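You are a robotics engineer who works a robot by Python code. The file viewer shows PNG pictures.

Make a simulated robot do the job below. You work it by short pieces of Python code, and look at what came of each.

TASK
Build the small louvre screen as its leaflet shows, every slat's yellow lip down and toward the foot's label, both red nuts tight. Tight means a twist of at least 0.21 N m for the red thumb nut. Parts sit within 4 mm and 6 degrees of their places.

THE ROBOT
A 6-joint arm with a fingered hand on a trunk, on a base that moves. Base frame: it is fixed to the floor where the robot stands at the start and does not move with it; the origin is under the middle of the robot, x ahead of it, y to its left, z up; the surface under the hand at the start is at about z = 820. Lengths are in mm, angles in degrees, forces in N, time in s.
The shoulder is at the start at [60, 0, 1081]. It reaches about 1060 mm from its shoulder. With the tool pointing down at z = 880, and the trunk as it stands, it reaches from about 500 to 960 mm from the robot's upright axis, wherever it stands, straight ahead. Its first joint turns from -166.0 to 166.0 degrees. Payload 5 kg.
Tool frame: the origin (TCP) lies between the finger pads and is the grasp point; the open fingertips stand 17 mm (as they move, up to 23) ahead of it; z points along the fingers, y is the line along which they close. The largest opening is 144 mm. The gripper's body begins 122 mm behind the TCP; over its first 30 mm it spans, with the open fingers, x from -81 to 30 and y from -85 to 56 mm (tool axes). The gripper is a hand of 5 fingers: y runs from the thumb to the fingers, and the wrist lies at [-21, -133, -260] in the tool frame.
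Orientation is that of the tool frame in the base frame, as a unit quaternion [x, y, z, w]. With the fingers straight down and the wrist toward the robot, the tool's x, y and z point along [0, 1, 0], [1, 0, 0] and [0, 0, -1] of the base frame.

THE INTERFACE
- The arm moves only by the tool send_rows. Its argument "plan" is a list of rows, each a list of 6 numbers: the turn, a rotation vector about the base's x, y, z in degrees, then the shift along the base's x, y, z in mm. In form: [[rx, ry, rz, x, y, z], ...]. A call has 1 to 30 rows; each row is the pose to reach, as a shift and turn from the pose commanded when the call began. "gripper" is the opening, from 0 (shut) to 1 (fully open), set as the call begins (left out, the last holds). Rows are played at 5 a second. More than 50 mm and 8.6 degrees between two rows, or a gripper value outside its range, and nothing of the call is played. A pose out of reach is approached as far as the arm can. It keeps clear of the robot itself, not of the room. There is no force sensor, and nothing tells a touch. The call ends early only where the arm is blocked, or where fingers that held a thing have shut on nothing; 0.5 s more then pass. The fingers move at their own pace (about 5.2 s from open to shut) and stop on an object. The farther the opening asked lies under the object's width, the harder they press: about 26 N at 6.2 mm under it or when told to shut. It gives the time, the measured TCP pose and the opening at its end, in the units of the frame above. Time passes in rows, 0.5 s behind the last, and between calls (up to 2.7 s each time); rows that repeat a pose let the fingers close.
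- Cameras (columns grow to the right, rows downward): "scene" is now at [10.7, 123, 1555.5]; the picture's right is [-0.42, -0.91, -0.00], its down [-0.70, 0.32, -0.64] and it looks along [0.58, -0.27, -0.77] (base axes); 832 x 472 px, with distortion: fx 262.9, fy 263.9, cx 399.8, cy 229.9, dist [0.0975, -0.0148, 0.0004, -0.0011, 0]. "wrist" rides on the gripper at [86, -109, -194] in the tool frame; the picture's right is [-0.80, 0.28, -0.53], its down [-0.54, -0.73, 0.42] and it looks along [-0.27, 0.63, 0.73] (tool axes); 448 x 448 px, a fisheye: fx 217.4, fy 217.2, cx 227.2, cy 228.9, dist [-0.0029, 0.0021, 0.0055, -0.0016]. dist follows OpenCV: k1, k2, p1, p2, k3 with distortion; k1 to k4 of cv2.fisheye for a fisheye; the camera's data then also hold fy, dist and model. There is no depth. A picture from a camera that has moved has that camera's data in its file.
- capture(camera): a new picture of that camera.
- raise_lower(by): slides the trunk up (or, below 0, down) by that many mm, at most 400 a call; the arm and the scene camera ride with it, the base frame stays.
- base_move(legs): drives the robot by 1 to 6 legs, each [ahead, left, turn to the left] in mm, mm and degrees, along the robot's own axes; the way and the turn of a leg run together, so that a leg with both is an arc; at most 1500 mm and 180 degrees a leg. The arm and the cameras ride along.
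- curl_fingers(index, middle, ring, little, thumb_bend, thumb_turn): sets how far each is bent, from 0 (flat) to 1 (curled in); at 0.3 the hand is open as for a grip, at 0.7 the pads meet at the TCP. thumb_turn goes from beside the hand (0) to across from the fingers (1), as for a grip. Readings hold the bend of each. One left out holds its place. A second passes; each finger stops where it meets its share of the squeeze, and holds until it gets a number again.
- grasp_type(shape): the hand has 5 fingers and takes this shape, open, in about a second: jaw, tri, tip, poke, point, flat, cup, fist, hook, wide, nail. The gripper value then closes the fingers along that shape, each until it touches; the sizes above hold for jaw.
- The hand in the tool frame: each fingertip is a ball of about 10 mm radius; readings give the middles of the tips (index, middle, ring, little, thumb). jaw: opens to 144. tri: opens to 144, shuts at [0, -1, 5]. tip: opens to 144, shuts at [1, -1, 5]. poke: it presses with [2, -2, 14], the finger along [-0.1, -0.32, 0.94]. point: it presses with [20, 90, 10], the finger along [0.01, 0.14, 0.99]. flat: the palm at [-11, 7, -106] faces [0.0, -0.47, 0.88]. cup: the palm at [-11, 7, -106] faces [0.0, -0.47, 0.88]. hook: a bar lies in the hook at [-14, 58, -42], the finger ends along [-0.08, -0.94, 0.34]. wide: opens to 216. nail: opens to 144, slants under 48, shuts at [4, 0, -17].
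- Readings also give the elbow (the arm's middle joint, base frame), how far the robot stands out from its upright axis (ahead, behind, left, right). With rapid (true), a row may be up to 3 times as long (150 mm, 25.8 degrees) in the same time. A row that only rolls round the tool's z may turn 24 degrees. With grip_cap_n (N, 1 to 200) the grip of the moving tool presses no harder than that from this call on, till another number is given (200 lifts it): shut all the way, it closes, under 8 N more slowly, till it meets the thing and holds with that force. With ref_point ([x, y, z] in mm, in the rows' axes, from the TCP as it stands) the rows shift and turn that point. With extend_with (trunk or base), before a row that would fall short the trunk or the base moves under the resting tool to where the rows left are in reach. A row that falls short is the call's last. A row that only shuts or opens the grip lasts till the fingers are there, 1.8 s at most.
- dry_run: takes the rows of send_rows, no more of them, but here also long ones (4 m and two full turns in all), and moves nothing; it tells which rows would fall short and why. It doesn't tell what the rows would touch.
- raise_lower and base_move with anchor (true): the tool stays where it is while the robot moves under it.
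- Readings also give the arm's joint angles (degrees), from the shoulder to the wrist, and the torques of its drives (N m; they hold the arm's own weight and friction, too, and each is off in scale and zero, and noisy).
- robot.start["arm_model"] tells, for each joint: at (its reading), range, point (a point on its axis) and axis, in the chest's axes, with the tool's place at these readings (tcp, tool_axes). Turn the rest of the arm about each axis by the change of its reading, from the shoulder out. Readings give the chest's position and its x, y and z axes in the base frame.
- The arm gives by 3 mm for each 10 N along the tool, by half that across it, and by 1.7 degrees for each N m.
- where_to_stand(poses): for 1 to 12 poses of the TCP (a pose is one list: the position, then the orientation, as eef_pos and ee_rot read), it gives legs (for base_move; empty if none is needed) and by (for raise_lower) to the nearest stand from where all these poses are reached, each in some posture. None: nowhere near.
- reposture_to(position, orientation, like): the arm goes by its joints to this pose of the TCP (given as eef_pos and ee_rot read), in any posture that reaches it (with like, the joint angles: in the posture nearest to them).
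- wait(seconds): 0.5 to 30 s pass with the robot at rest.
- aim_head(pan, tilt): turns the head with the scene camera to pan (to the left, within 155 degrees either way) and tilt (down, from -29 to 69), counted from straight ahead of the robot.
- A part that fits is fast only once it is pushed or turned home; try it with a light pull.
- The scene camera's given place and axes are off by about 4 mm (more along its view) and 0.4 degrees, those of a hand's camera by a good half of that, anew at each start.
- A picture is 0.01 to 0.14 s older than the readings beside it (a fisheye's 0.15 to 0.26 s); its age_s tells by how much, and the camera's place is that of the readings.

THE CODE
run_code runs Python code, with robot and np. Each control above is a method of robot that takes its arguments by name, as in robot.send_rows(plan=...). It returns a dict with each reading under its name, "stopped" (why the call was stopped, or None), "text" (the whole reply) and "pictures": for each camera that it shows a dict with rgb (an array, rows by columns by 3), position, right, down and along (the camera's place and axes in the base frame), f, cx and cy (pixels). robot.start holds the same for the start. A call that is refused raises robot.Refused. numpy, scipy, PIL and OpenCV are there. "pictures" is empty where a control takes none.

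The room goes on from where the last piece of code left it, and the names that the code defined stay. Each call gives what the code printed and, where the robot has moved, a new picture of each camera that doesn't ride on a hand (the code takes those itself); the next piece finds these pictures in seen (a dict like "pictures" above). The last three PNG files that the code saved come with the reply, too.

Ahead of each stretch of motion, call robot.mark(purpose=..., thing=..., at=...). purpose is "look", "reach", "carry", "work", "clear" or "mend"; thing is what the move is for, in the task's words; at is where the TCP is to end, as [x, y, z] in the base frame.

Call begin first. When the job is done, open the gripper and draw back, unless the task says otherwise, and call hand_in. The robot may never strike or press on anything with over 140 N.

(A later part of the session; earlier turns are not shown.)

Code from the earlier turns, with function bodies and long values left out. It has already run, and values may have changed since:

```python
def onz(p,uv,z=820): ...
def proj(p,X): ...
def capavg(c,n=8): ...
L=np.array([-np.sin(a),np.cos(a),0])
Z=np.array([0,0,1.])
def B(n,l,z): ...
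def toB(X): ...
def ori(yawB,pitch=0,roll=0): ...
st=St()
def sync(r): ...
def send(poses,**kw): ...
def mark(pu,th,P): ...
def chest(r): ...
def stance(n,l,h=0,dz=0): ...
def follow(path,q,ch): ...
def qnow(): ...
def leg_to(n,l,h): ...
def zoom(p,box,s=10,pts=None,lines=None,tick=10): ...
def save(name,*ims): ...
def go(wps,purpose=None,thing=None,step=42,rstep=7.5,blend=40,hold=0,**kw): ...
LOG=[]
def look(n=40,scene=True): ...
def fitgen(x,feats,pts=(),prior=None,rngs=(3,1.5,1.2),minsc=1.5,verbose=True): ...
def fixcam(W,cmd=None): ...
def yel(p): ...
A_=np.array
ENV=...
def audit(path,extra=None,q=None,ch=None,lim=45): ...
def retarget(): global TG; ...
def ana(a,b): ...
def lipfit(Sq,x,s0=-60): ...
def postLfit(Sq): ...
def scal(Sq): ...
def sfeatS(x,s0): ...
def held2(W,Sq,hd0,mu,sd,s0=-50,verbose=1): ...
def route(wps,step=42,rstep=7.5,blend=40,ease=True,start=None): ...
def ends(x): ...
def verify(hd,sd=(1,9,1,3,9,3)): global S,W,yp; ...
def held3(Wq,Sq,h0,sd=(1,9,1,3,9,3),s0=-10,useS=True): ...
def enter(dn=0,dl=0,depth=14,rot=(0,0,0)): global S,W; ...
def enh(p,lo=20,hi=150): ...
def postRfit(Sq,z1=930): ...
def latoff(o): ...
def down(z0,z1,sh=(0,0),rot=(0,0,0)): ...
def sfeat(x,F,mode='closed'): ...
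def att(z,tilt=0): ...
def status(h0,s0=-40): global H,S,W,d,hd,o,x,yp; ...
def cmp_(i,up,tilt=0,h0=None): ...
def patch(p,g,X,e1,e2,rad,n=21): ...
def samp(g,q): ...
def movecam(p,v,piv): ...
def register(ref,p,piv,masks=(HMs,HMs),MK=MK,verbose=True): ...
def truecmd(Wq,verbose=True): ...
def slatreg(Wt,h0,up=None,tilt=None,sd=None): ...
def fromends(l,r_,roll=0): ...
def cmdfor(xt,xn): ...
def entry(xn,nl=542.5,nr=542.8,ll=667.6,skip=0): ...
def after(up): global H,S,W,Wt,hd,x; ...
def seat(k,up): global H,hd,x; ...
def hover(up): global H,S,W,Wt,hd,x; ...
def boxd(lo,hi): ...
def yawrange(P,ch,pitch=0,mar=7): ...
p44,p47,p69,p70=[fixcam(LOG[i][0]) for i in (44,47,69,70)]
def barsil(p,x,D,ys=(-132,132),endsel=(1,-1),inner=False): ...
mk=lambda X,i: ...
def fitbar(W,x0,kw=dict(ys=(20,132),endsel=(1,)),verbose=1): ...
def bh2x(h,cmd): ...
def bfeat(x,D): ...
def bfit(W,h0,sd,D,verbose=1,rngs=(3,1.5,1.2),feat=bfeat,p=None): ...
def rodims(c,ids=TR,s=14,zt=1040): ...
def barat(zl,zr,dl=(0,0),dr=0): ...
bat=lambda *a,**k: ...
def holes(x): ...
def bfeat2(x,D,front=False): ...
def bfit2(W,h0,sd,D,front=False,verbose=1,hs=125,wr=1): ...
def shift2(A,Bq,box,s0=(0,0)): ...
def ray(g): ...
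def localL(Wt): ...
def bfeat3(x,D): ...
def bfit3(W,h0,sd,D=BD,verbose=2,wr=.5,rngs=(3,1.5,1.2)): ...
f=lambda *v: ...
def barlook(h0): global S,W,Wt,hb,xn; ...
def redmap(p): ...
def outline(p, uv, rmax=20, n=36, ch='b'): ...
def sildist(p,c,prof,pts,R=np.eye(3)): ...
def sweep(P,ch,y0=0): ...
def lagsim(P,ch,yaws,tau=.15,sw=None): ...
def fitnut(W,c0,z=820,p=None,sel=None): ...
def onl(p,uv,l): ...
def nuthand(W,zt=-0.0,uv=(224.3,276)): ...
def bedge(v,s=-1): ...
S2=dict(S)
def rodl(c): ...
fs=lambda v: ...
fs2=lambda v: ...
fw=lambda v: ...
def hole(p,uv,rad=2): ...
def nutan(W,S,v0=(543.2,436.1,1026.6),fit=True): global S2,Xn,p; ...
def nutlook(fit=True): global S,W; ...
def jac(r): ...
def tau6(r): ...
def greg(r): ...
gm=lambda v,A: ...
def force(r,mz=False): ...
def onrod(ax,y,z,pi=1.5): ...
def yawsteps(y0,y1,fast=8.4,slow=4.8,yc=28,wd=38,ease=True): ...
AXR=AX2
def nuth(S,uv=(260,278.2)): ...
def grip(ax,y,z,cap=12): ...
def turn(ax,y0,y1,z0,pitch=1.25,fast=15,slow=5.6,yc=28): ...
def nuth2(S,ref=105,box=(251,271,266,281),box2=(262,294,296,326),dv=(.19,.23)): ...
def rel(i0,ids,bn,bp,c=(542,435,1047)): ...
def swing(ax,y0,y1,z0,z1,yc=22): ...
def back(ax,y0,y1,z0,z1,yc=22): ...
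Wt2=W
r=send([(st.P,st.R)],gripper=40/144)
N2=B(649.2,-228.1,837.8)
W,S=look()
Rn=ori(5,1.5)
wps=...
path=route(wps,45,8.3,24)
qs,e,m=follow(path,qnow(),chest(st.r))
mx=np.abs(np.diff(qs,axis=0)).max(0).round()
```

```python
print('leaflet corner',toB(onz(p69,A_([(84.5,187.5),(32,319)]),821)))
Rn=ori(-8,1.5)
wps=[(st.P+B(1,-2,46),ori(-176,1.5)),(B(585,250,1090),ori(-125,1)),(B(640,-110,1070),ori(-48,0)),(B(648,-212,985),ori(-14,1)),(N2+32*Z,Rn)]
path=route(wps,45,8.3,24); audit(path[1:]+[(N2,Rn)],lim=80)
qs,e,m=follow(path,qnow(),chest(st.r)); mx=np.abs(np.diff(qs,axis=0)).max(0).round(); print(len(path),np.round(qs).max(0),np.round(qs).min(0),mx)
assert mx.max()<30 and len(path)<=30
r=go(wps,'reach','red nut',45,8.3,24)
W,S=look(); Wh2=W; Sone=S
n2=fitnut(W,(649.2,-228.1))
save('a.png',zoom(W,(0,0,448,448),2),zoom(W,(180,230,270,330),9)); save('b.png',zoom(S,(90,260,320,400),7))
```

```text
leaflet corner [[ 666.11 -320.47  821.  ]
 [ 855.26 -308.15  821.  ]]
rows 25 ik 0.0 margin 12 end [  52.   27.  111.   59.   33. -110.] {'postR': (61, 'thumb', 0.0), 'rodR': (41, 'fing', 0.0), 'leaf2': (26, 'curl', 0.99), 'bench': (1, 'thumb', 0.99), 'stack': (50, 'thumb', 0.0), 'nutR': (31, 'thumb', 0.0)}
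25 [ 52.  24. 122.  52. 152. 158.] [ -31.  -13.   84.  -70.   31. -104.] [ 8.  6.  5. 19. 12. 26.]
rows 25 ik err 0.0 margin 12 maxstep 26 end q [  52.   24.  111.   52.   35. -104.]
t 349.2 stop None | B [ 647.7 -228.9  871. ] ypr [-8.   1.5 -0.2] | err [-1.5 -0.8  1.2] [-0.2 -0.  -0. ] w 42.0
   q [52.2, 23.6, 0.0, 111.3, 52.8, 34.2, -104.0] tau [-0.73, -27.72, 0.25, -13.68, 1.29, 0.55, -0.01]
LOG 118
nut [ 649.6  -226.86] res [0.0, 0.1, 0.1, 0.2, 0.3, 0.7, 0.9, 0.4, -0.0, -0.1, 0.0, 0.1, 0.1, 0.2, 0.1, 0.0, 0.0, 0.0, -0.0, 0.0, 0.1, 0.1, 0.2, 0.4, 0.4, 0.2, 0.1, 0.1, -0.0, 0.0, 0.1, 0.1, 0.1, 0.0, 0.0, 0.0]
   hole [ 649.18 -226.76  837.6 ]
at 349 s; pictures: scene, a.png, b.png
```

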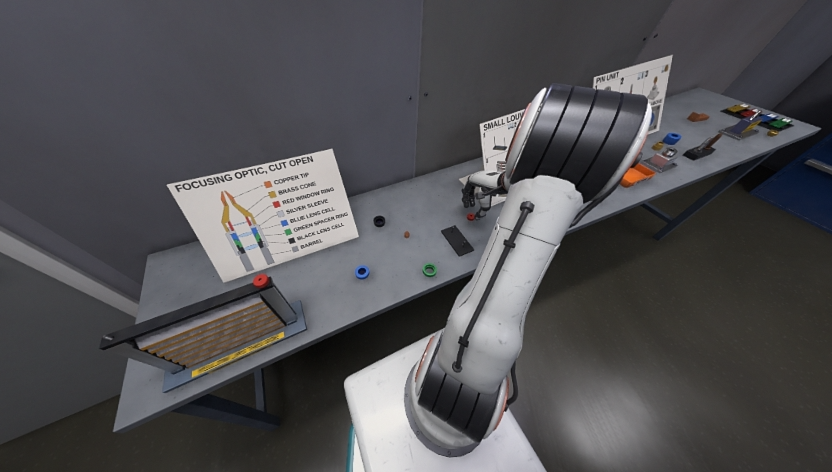

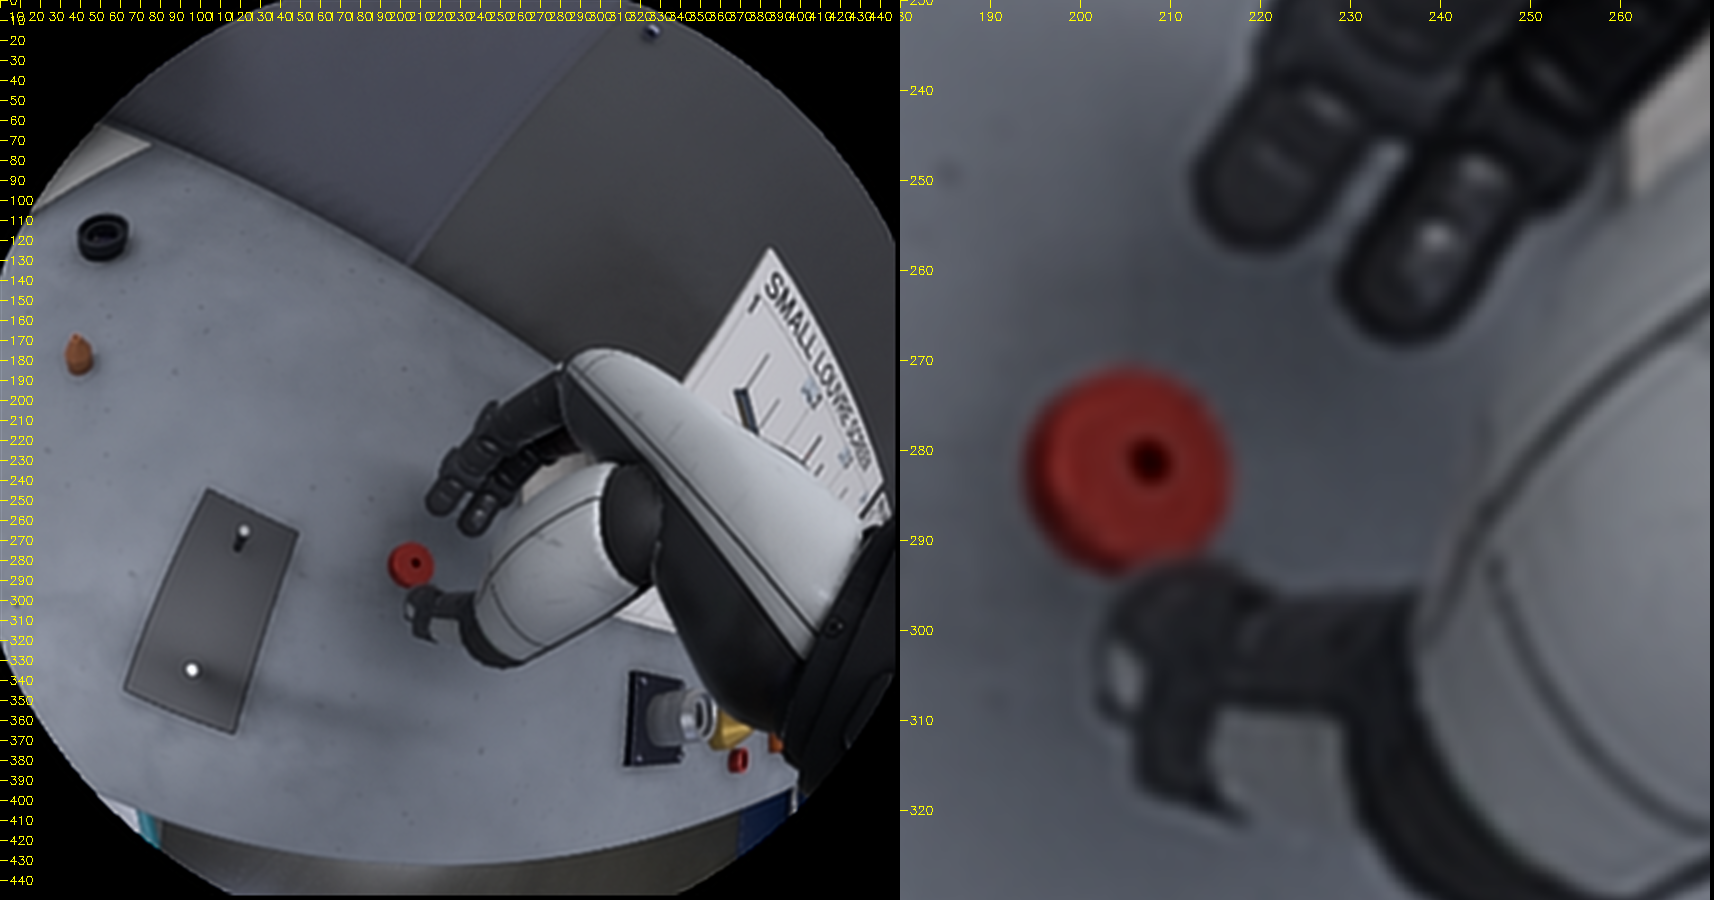

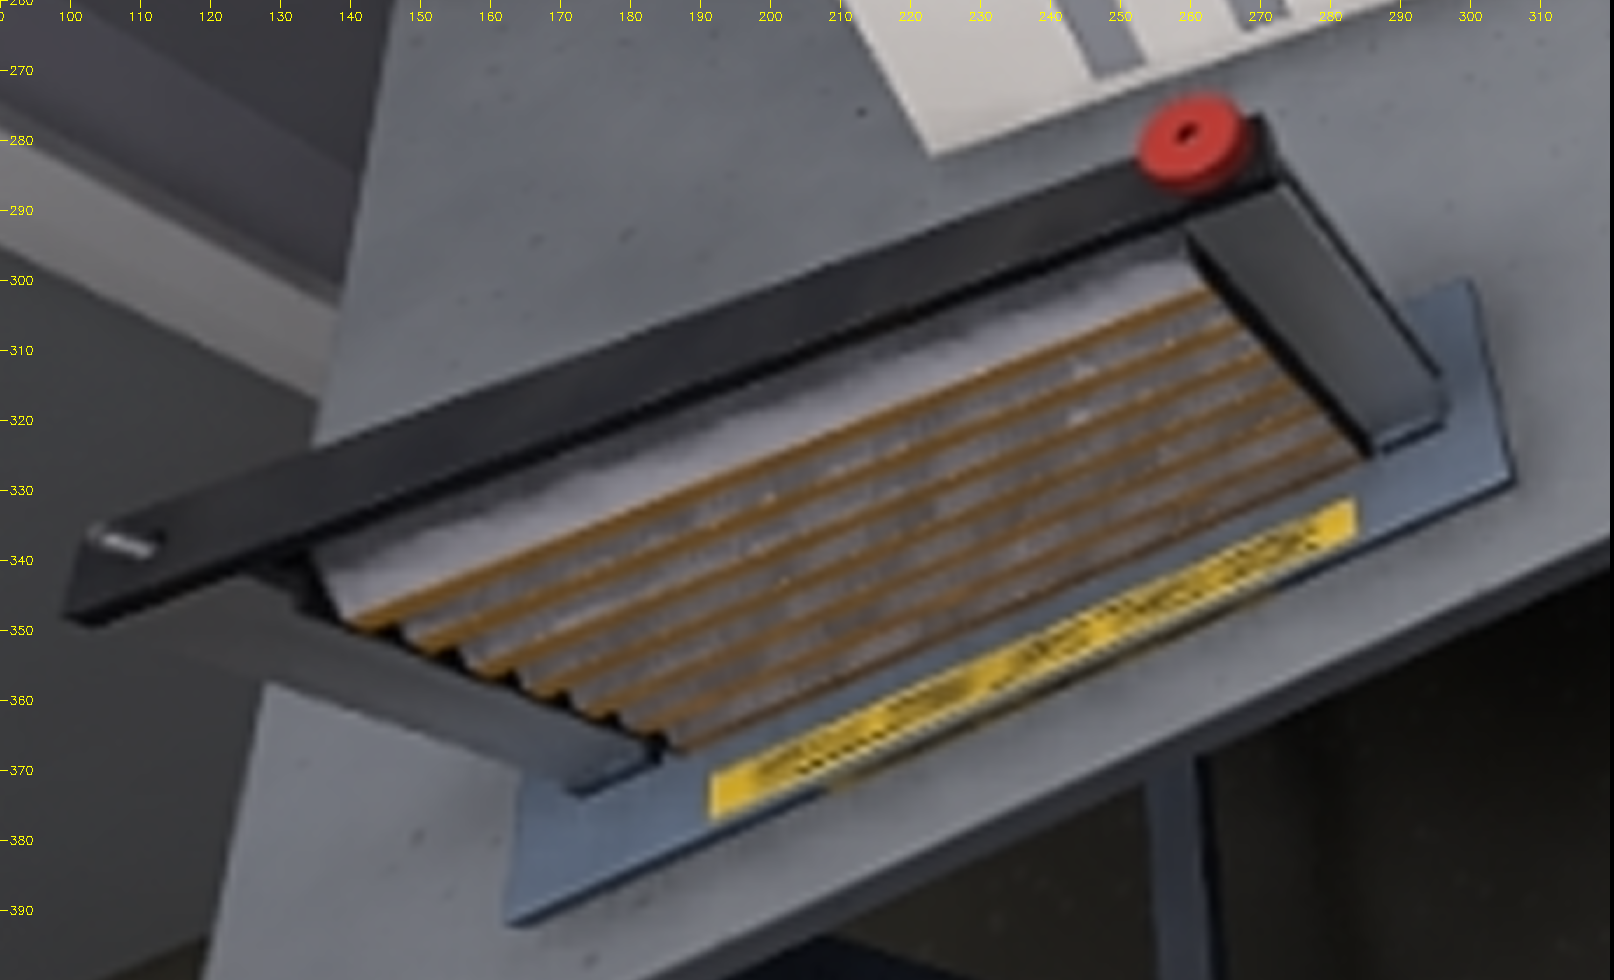

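```python
Pg=B(649.5,-224.6,837.8)
r=go([(Pg,Rn)],'reach','red nut',step=14); force(r)
W,S=look(scene=False); Wg0=W; print(nuthand(W,.3))
r=send([(Pg,Rn)]*2,gripper=0.0,grip_cap_n=14); print(r['fingertips'])
W,S=look(); Wg1=W; print(nuthand(W,.3))
save('a.png',zoom(Wg0,(195,235,260,310),11),zoom(Wg1,(195,235,260,310),11))
assert 15<r['width']<24
r=go([(Pg+B(-2,2,40),Rn),(B(610,-150,960),ori(15,1.5))],'carry','red nut',40,7.5,24)
W,S=look(scene=False); print(nuthand(W,.3))
ch=stance(142,412); P1=st.P+250*L; Y0=144
Ph=B(541.5,685.5,1068)+ori(Y0)@A_([-16,0,0])
wps=[(B(575,400,1085),ori(80,1.5)),(B(556,610,1088),ori(130,1.5)),(Ph+8*Z-20*L,ori(Y0-2,1.5)),(Ph,ori(Y0,1.5))]
path=route(wps,44,8.2,30,start=(P1,st.R)); audit(path,None,qnow(),ch,70)
```

```text
rows 5 ik err 0.0 margin 35 maxstep 2 end q [  52.   27.  112.   60.   32. -111.]
t 350.3 stop None | B [ 650.3 -225.   838.7] ypr [-7.9  1.5 -0. ] | err [ 0.8 -0.4  0.9] [-0.   0.   0.1] w 42.0
   q [51.9, 26.8, 0.0, 112.1, 59.7, 32.1, -110.5] tau [-0.98, -27.79, 0.2, -12.62, 1.32, 0.8, -0.08]
   force on hand (n,l,z) [-1.23  0.37  1.47] +- [0.79 0.42 0.92]
LOG 119
(array([-0.93, -2.27,  0.3 ]), array([222.68, 276.45]))
t 352.2 stop None | B [ 650.4 -224.8  838.9] ypr [-8.1  1.6 -0.1] | err [ 0.9 -0.2  1.1] [-0.1 -0.1 -0.1] w 16.6
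   q [51.9, 26.7, 0.0, 112.2, 60.0, 32.1, -110.7] tau [-0.5, -27.45, 0.07, -12.81, 1.16, 0.87, -0.04]
[[13.1, 16.6, 5.5], [-13.1, 18.7, 5.8], [-35.7, -9.2, -88.6], [-52.2, -9.3, -97.1], [-0.4, -21.9, 4.4]]
LOG 120
(array([-2.53, -0.85,  0.3 ]), array([224.24, 276.05]))
rows 6 ik err 0.0 margin 32 maxstep 8 end q [  53.   10.  115.   33.   58. -115.]
t 353.9 stop None | B [ 610.4 -151.3  960.2] ypr [15.3  1.4 -0.2] | err [ 0.4 -1.3  0.2] [-0.2  0.   0.2] w 17.0
   q [53.2, 10.6, 0.0, 114.5, 33.2, 58.7, -115.0] tau [-0.45, -22.62, 0.28, -14.72, 1.92, 1.16, -0.02]
LOG 121
(array([-3.34, -1.09,  0.3 ]), array([224.77, 276.58]))
rows 19 ik 0.0 margin 11 end [ -25.   14.   94.   -4.  113. -161.] {'postR': (51, 'fing', 0.47), 'rodR': (34, 'fing', 0.5), 'postL': (38, 'thumb', 0.97), 'rodL': (18, 'fing', 0.97), 'stack': (26, 'thumb', 0.98), 'nutR': (23, 'fing', 0.48)}
at 354 s; pictures: scene, a.png
```

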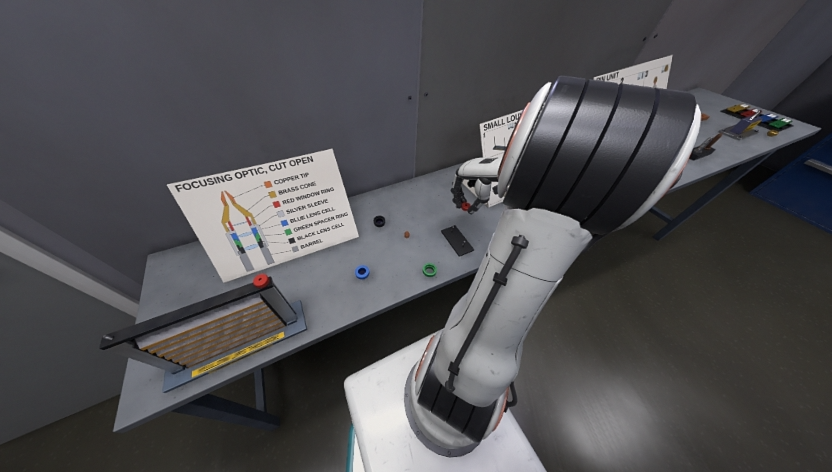

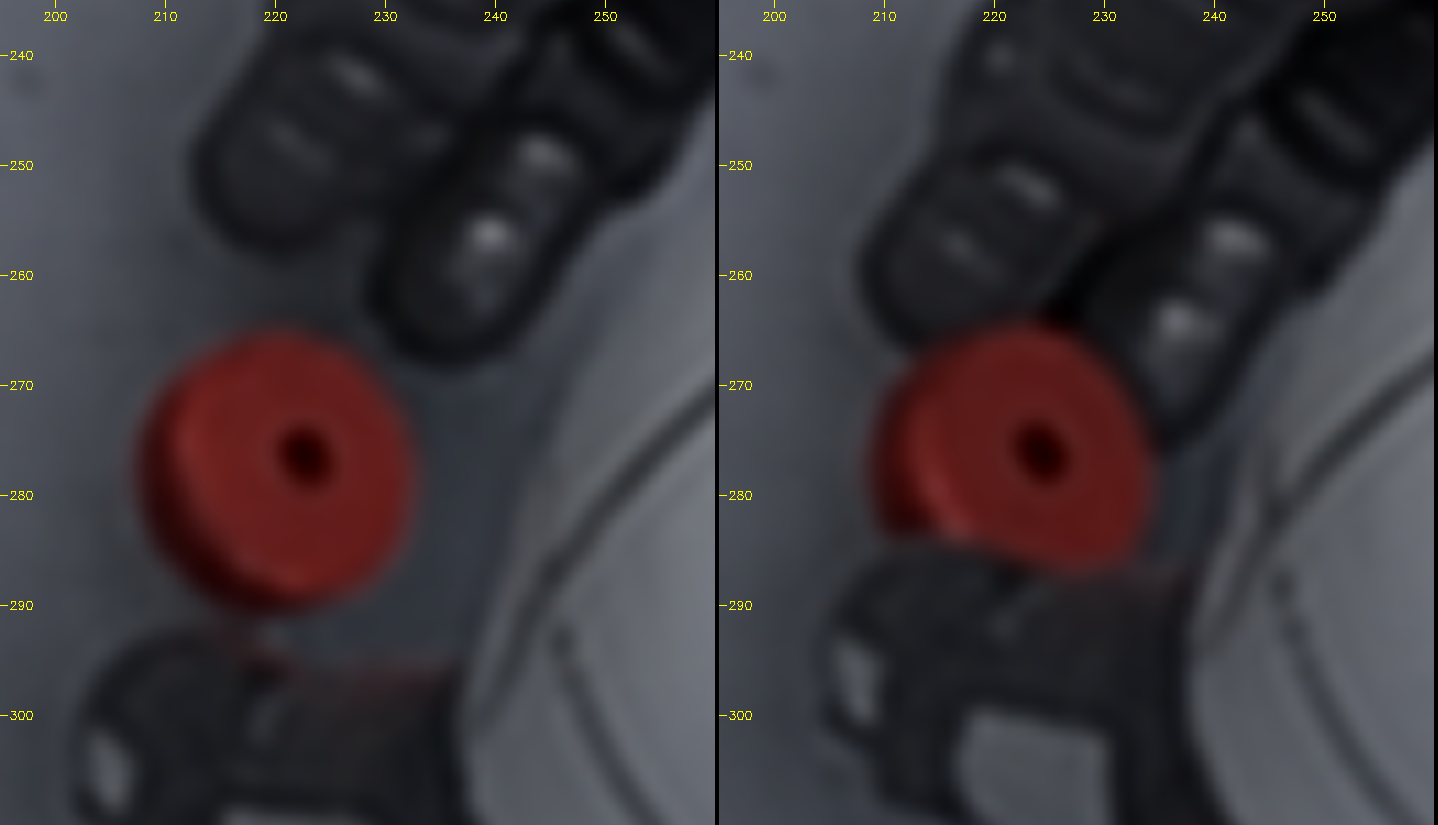

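```python
lg,Pend=leg_to(141,410,0); print(lg); p0=toB(st.P)
mark('carry','red nut',B(541.5,685.5,1047))
r=robot.base_move(legs=[lg]); print(r['stopped'],toB(A_(list(r['robot x, y, heading'][:2])+[0])),r['robot x, y, heading'][2],r['width']); sync(r); print(toB(st.P)-p0)
W,S=look(); print(nuthand(W,.3)); Sleft=S
assert not r['stopped'] and 14<r['width']<24
wps=[(B(580,385,1095),ori(80,1.5)),(B(556,610,1090),ori(130,1.5)),(Ph+8*Z-20*L,ori(Y0-2,1.5)),(Ph,ori(Y0,1.5))]
audit(route(wps,42,8.2,30),lim=60)
r=go(wps,None,None,42,8.2,30); print(r['fingertips'])
if r['stopped']: sync(r)
W,S=look(); Wr2=W; print(nuthand(W,.3)); p=fixcam(W)
save('a.png',zoom(enh(p,5,150),(170,235,250,310),12,tick=5,lines=rodl((543,686))),zoom(enh(S,5,150),(235,255,285,305),16,tick=5))
save('b.png',zoom(ana(Wg1,W),(195,235,260,310),11))
```

```text
[0.9395177489470806, 250.17146277462678, 0.0]
None [141.37 414.74   0.  ] -33.8 17.0
[  1.17 253.24   1.5 ]
LOG 122
(array([-3.44, -1.12,  0.3 ]), array([224.83, 276.65]))
rows 19 ik 0.0 margin 10 end [ -24.   13.   95.   -4.  113. -161.] {'rodR': (43, 'fing', 0.54), 'postL': (38, 'thumb', 0.97), 'rodL': (18, 'fing', 0.97), 'stack': (26, 'thumb', 0.98), 'nutR': (34, 'thumb', 0.61)}
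rows 19 ik err 0.0 margin 10 maxstep 6 end q [ -24.   13.   95.   -4.  113. -161.]
t 359.9 stop None | B [ 549.9  700.3 1066.5] ypr [143.8   1.8   0.5] | err [-1.   1.8 -1.5] [-0.2  0.6 -0.2] w 17.0
   q [-24.6, 13.5, 0.0, 94.8, -4.4, 113.6, -161.0] tau [-0.12, -23.82, 0.13, -14.07, 2.08, 2.08, 0.0]
[[12.4, 15.9, 6.3], [-12.5, 18.0, 5.6], [-35.9, -6.2, -93.4], [-52.7, -6.8, -99.9], [-0.4, -21.9, 4.4]]
LOG 123
(array([-3.28, -1.17,  0.3 ]), array([224.7 , 276.62]))
at 360 s; pictures: scene, a.png, b.png
```

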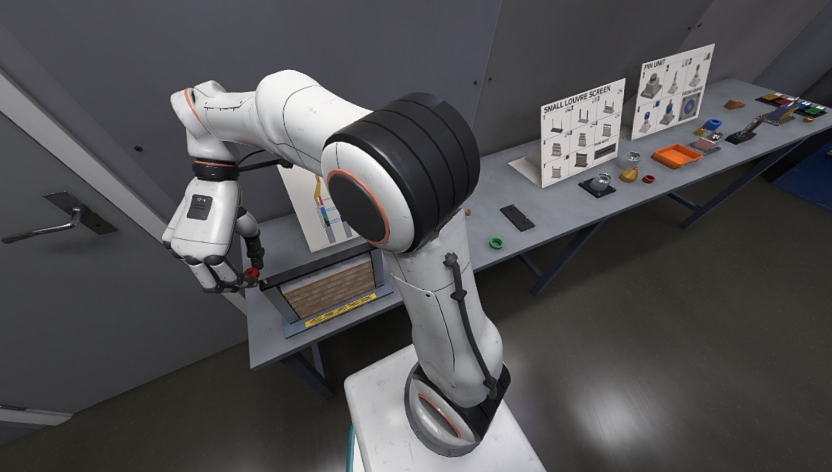

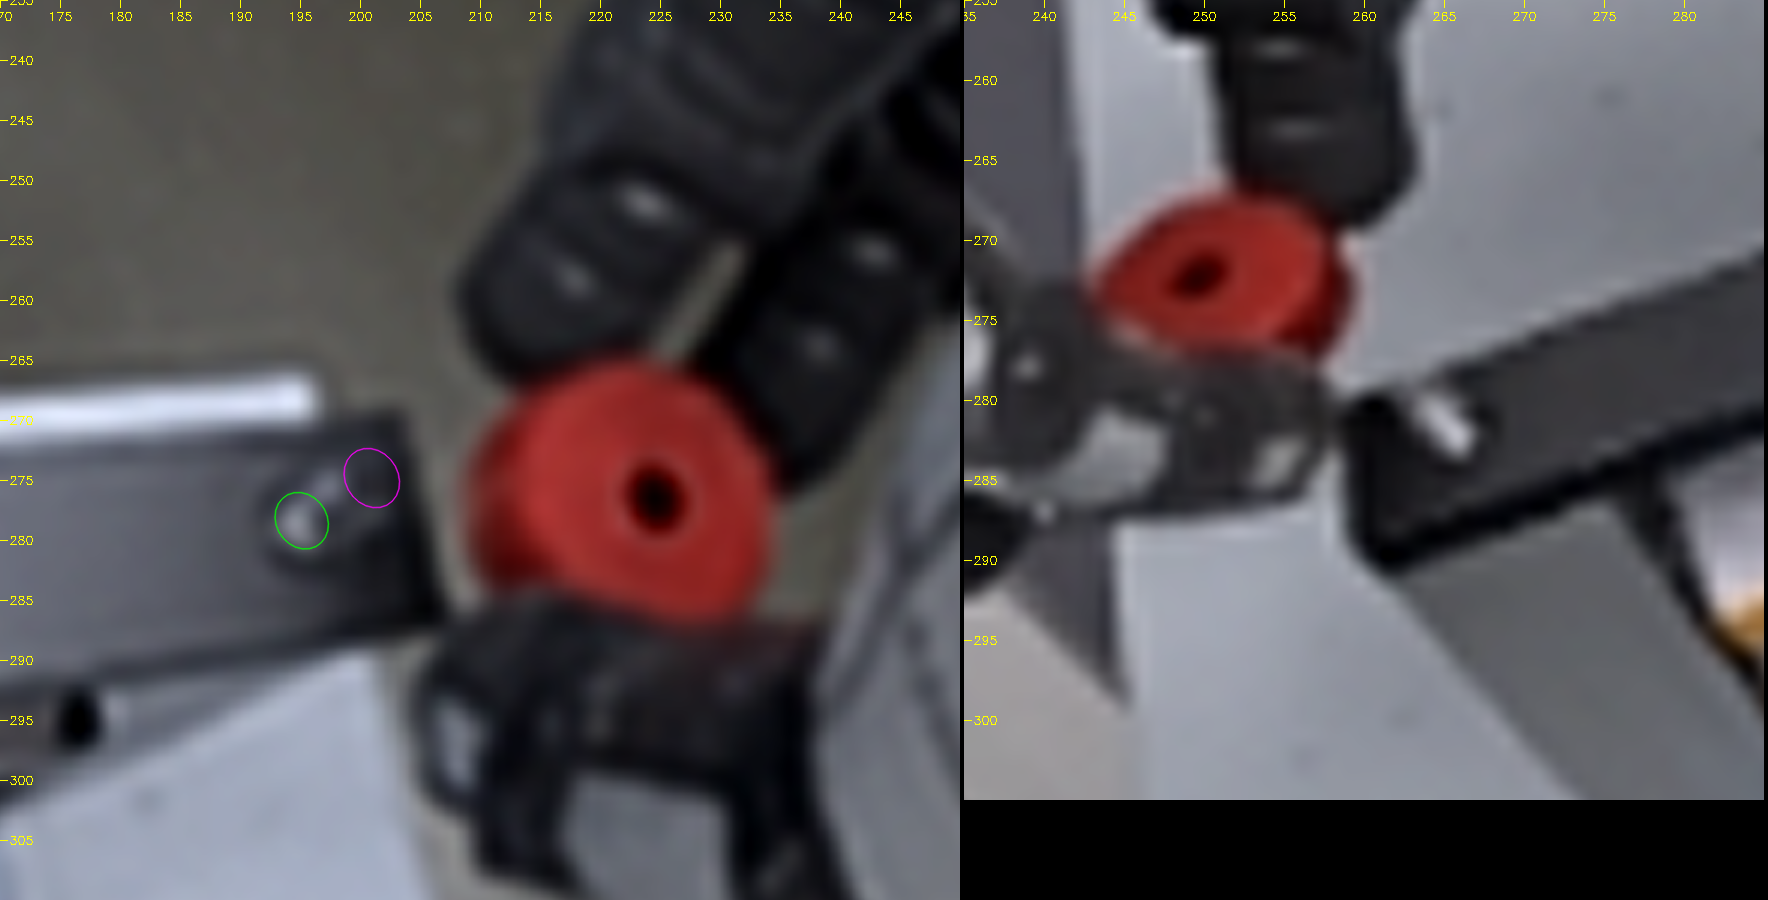

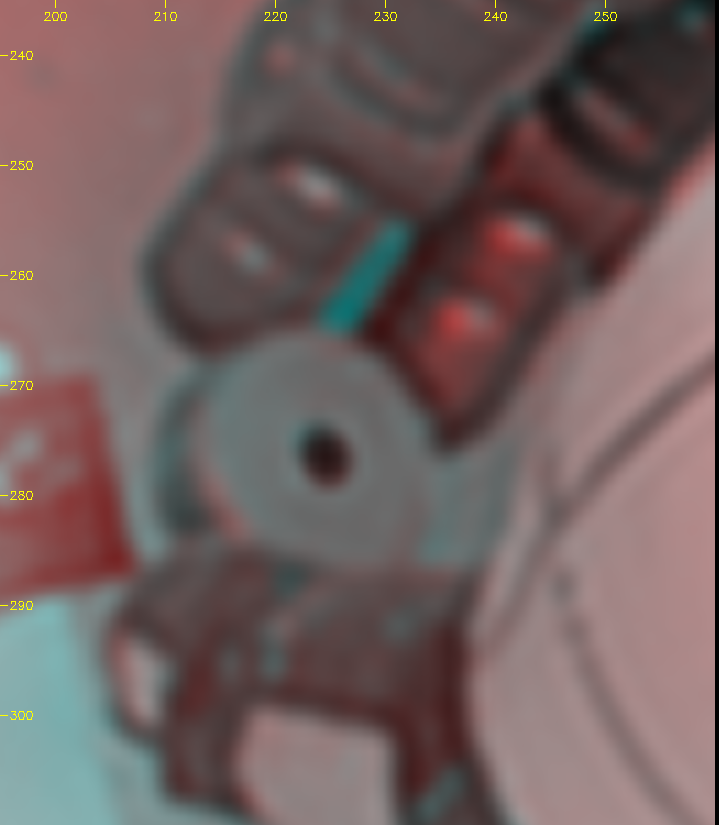

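```python
S=capavg('scene',40)
fw=lambda v:(lambda f:[(f(-12.1,-35,0),f(-12.1,0,0),'edge',3),(f(-9,15,0),f(9,15,0),'edge',3),(f(12.1,-10,-8),f(12.1,10,-8),'edge',2)])(bedge(v))
fs2=lambda v:(lambda f:[(f(12.1,-50,0),f(12.1,-8,0),'edge',4),(f(-9,15,0),f(9,15,0),'edge',2),(f(-12.1,-40,-4),f(-12.1,10,-4),'dip',4)])(bedge(v))
off=A_([249.6,272.3])-proj(S,st.P+st.R@A_([-3.3,-1.2,.3]))[0]; print(off)
nutan(W,S,(543,686,1026.6))
save('b.png',zoom(enh(p,5,90),(186,264,214,290),30,tick=2,lines=rodl((543,685.6))),zoom(enh(S2,5,90),(254,270,280,294),30,tick=2,lines=rodl((543,685.6))))
save('a.png',zoom(enh(p,5,90),(186,264,214,290),30,tick=2),zoom(enh(Sleft,5,120),(254,270,280,294),30,tick=2))
```

```text
[-0.34  2.56]
nut in hand [-3.28 -1.17  0.3 ] world [ 553.77  700.41 1067.67] scene px [249.8  272.17] [-0.14  2.42]
fit [ 544.53  684.82 1028.5 ] 
 sd [0.09 0.19 0.23]
[[-0.0, 0.0, 0.1], [-0.2, -0.1, 0.1], [0.1, -0.2], [0.2, 0.0, 0.1, 0.1], [0.1, 0.4], [-0.1, -0.0, -0.2, -0.2], [0.2]]
nut - bar hole [ 9.24 15.6  39.17]
at 360 s; pictures: b.png, a.png
```

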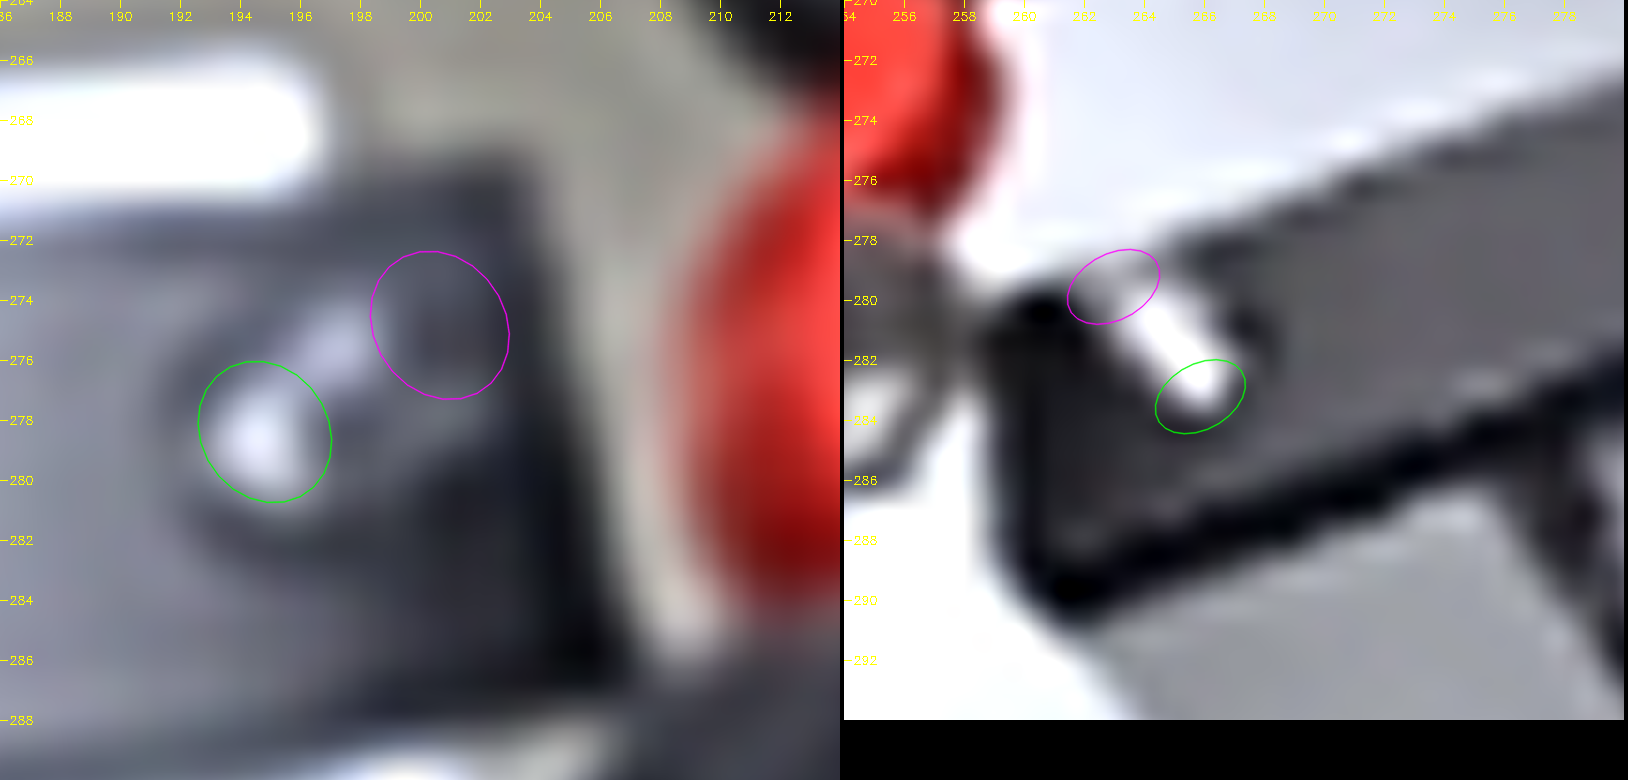

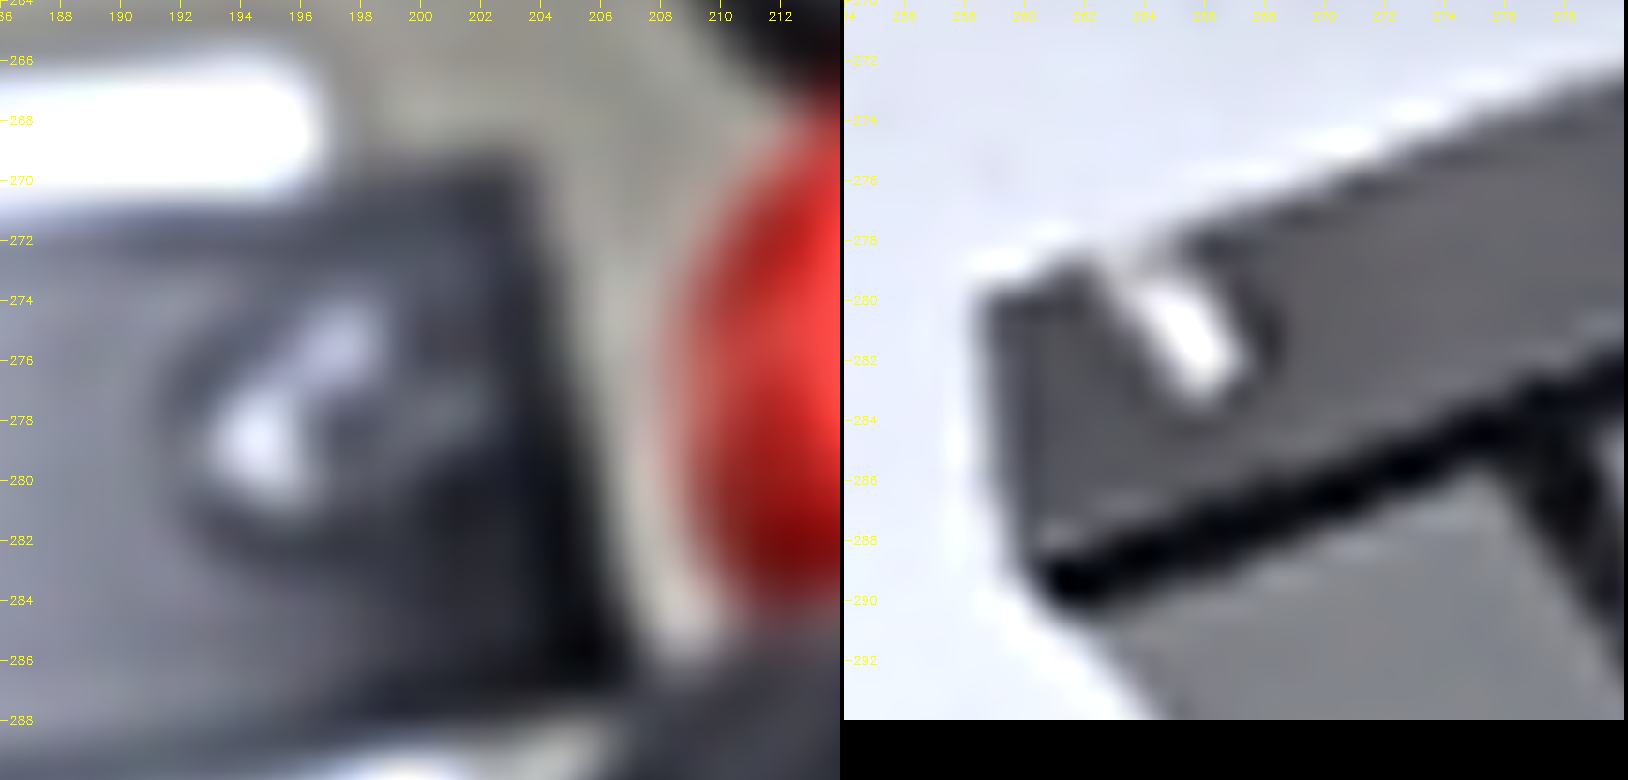

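```python
P1=st.P+B(-9.4,-15.0,-3.5)
r=send([(st.P+B(-4.8,-7.6,-.5),st.R),(st.P+B(-8.7,-13.8,-2),st.R),(P1+.1*Z,st.R),(P1,st.R)]); force(r)
fw=lambda v:(lambda f:[(f(-12.1,-45,0),f(-12.1,-10,0),'edge',3),(f(12.1,-45,-8),f(12.1,-22,-8),'edge',2)])(bedge(v))
fs2=lambda v:(lambda f:[(f(12.1,-60,0),f(12.1,-25,0),'edge',4),(f(-12.1,-40,-4),f(-12.1,-5,-4),'dip',4)])(bedge(v))
def postrel():
    # nut against the left post, scene picture; against LOG 123
    un=hole(S,proj(S,st.P+st.R@A_([-3.3,-1.2,.3]))[0]+A_([-.14,2.42])); sh,e=shift2(LOG[123][1],S,(272,296,296,326))
    J=np.array([proj(S,st.P+B(*d))[0]-proj(S,st.P)[0] for d in np.eye(3)]).T
    exp=proj(S,st.P+st.R@A_([-3.28,-1.17,.3]))[0]-proj(S,LOG[123][0]['cmd'][0]+LOG[123][0]['cmd'][1]@A_([-3.28,-1.17,.3]))[0]
    d=un-sh-A_([249.8,272.17])-exp; print('scene: nut off its command by px',d,'= n,l',np.linalg.solve(J[:,:2],d))
W,S=look(); print(nuthand(W,.3)); postrel()
Wt=dict(W); v=register(fixcam(LOG[123][0]),fixcam(W),st.P) if False else None
p=fixcam(W); print(fitgen([544.5],[(p,lambda y:fw([y[0],684.8,1028.5]))],verbose=2,rngs=(2,1.2)))
save('a.png',zoom(enh(p,5,150),(170,235,250,310),12,tick=5),zoom(enh(S,5,150),(240,255,290,305),16,tick=5))
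```

```text
t 361.6 stop None | B [ 541.4  683.6 1063.9] ypr [143.8   1.8   0.4] | err [-0.1  0.2 -0.6] [-0.1  0.5 -0.2] w 17.2
   q [-23.3, 11.1, 0.0, 98.3, -4.5, 113.1, -162.6] tau [-0.09, -22.56, 0.38, -13.39, 2.02, 2.03, -0.08]
   force on hand (n,l,z) [-0.47  0.09 -0.28] +- [0.43 0.43 0.7 ]
LOG 124
(array([-3.17, -1.04,  0.3 ]), array([224.65, 276.47]))
scene: nut off its command by px [ 0.18 -0.22] = n,l [ 0.41 -0.39]
fit [544.51] 
 sd [0.12]
[[-0.2, -0.1, -0.0], [0.4]]
[544.51]
at 362 s; pictures: scene, a.png
```

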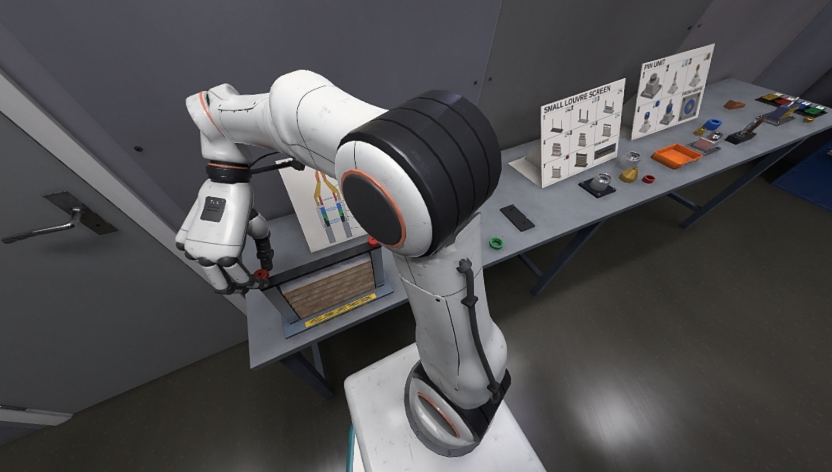

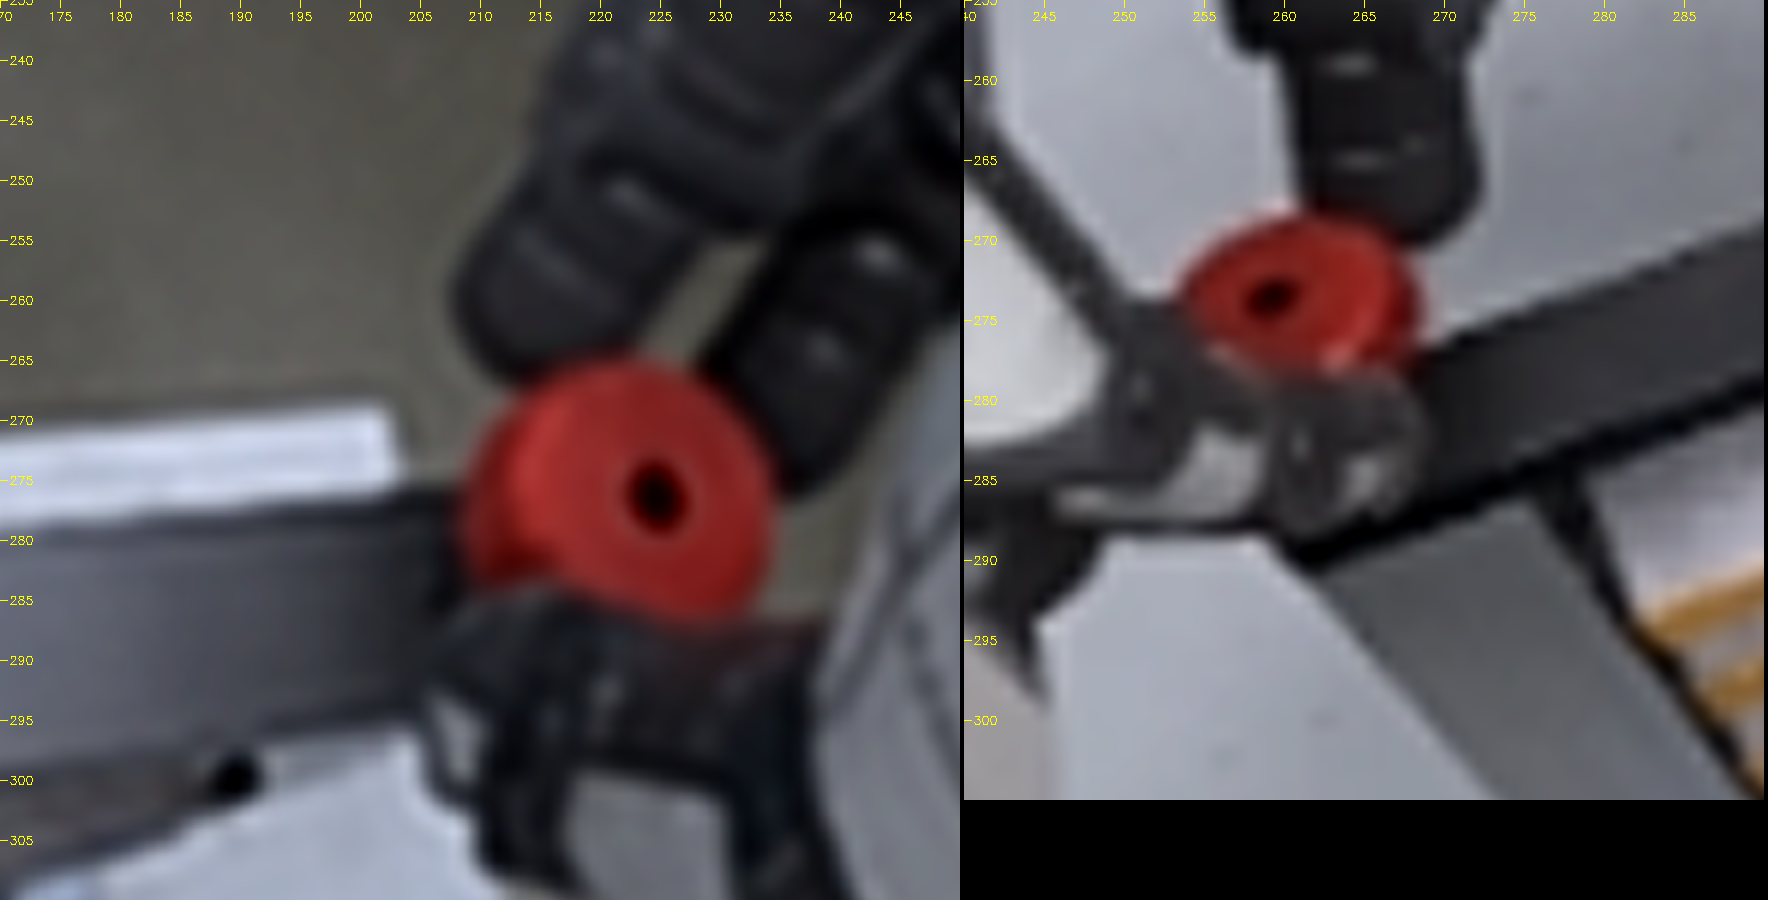

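```python
P1=st.P+B(-.2,.2,-6.5)
r=send([(st.P+B(-.2,.2,-2.5),st.R),(P1+.3*Z,st.R),(P1,st.R)]); f=force(r)
W,S=look(); print(nuthand(W,.3)); postrel()
if f[2]<3:
    P1=st.P.copy(); P1[2]=1048.5
    r=send([(st.P-4.5*Z,st.R),(P1+1.5*Z,st.R),(P1,st.R)]); f=force(r); print(r['fingertips'])
    W,S=look(); print(nuthand(W,.3)); postrel()
p=fixcam(W)
save('a.png',zoom(enh(p,5,150),(170,235,250,310),12,tick=5),zoom(enh(S,5,150),(240,255,290,305),16,tick=5))
```

```text
t 362.4 stop None | B [ 542.3  683.5 1057.3] ypr [143.8   1.8   0.4] | err [ 1.  -0.1 -0.7] [-0.1  0.5 -0.2] w 17.2
   q [-23.3, 11.3, 0.0, 99.0, -4.0, 112.0, -162.6] tau [0.24, -21.88, 0.14, -13.36, 1.63, 1.88, -0.05]
   force on hand (n,l,z) [-0.65  1.18  0.27] +- [0.42 0.43 0.7 ]
LOG 125
(array([-3.24, -0.87,  0.3 ]), array([224.75, 276.38]))
scene: nut off its command by px [ 0.75 -0.35] = n,l [ 0.24 -1.45]
t 363.2 stop None | B [ 542.1  683.  1049.7] ypr [143.8   1.9   0.2] | err [ 0.8 -0.7  1.2] [ 0.   0.5 -0.2] w 16.9
   q [-23.3, 11.7, 0.0, 99.7, -3.3, 110.8, -162.5] tau [-0.04, -20.06, 0.29, -11.15, 0.93, 1.24, 0.01]
   force on hand (n,l,z) [0.15 1.85 6.01] +- [0.42 0.42 0.7 ]
[[12.8, 16.0, 5.5], [-12.3, 18.4, 5.5], [-35.9, -6.2, -93.4], [-52.7, -6.8, -99.9], [-0.7, -20.7, 4.1]]
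LOG 126
(array([-3.6 , -0.03,  0.3 ]), array([225.23, 275.89]))
scene: nut off its command by px [-0.22 -0.91] = n,l [2.5  0.15]
at 363 s; pictures: scene, a.png
```

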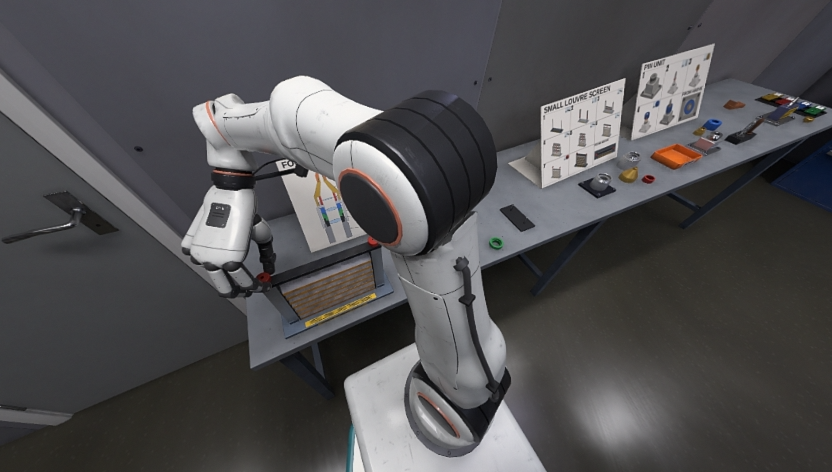

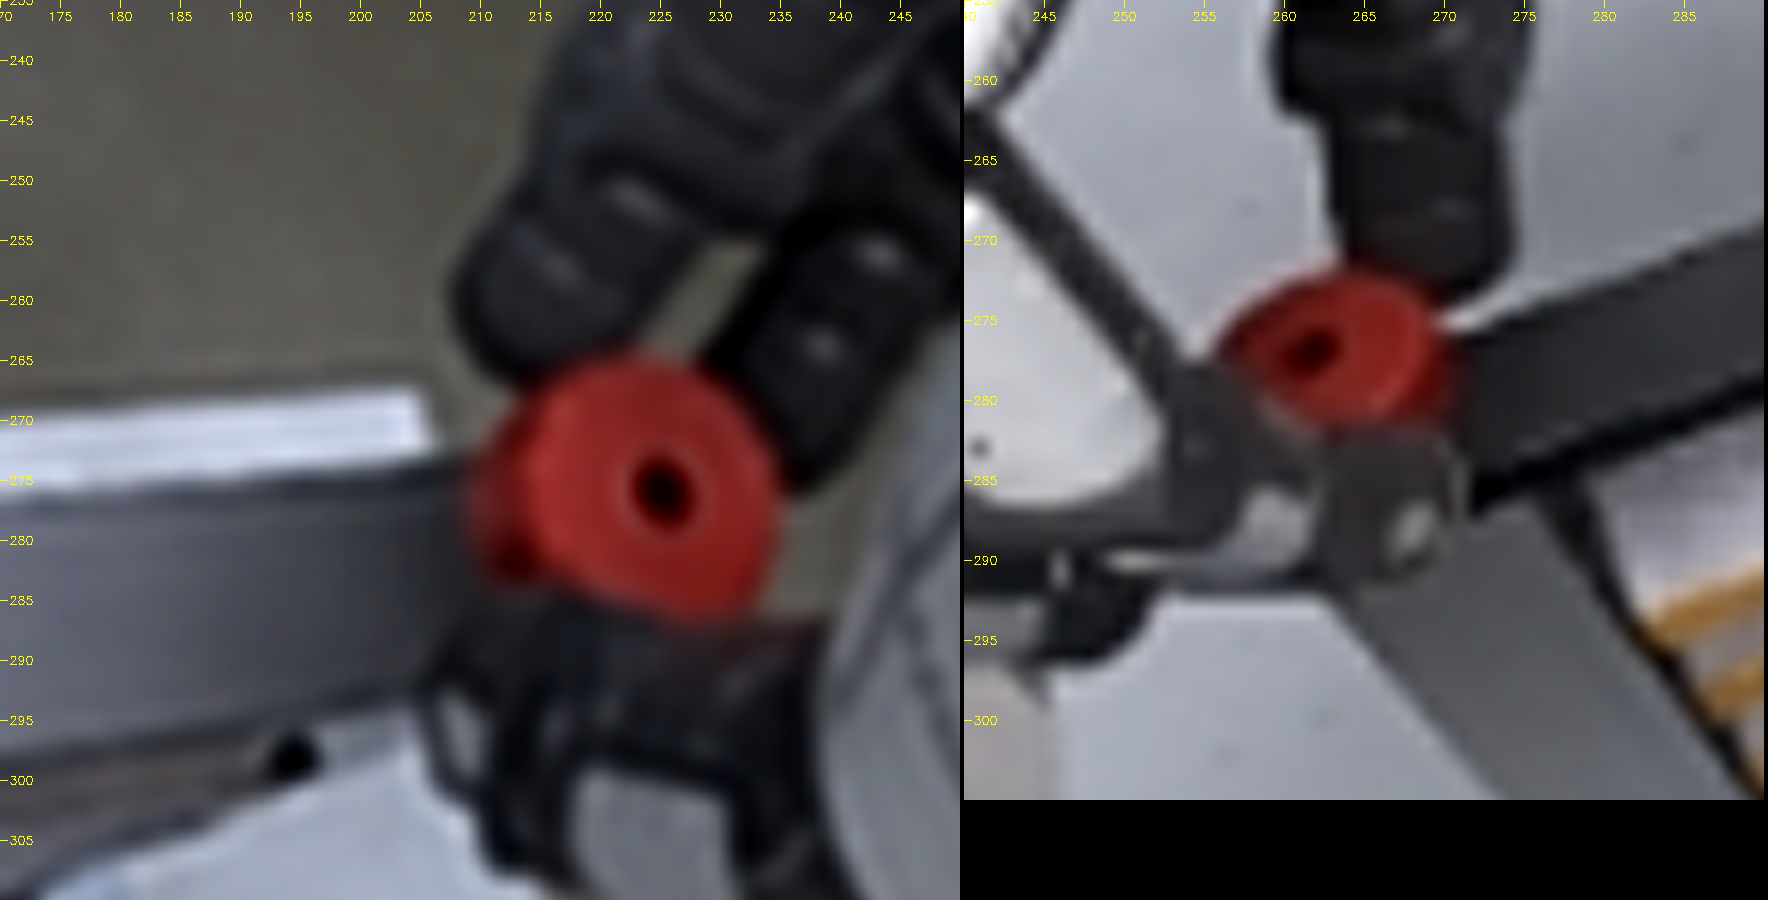

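```python
AXL=A_([541.8,685.3]); ch=chest(st.r); sw=sweep(B(*AXL,1048),ch); print(sw[0].min(),sw[0].max(),len(yawsteps(144,-179,15,5.4,28,34)))
r=turn(AXL,144,-179,1048.6,1.0,15,5.4)
W,S=look(); iL1=len(LOG)-1; print(nuthand(W,.3))
save('a.png',zoom(enh(W,5,150),(170,235,260,315),11,tick=5))
```

```text
-183 150 29
rows 29 ik err 0.0 margin 11 maxstep 20 end q [-31.  20.  89. -30. 133. 161.]
t 369.4 stop None | B [ 541.7  684.3 1049.4] ypr [-179.2    1.7    0.7] | err [-0.2 -0.2  1.7] [-0.7  0.2 -0.2] w 16.8
   q [-31.4, 20.3, 0.0, 88.2, -30.4, 133.4, 161.2] tau [-1.54, -22.56, 0.12, -11.28, 1.51, 1.56, -0.22]
[[13.0, 14.9, 5.2], [-12.9, 18.1, 5.8], [-35.9, -6.2, -93.4], [-52.7, -6.8, -99.9], [-0.9, -22.2, 4.4]]
   force on hand (n,l,z,Mz) [ 0.69 -2.49  6.34  0.01] +- [0.53 0.5  0.81 0.08]
LOG 127
(array([-4.07, -0.59,  0.3 ]), array([225.44, 276.52]))
at 369 s; pictures: scene, a.png
```

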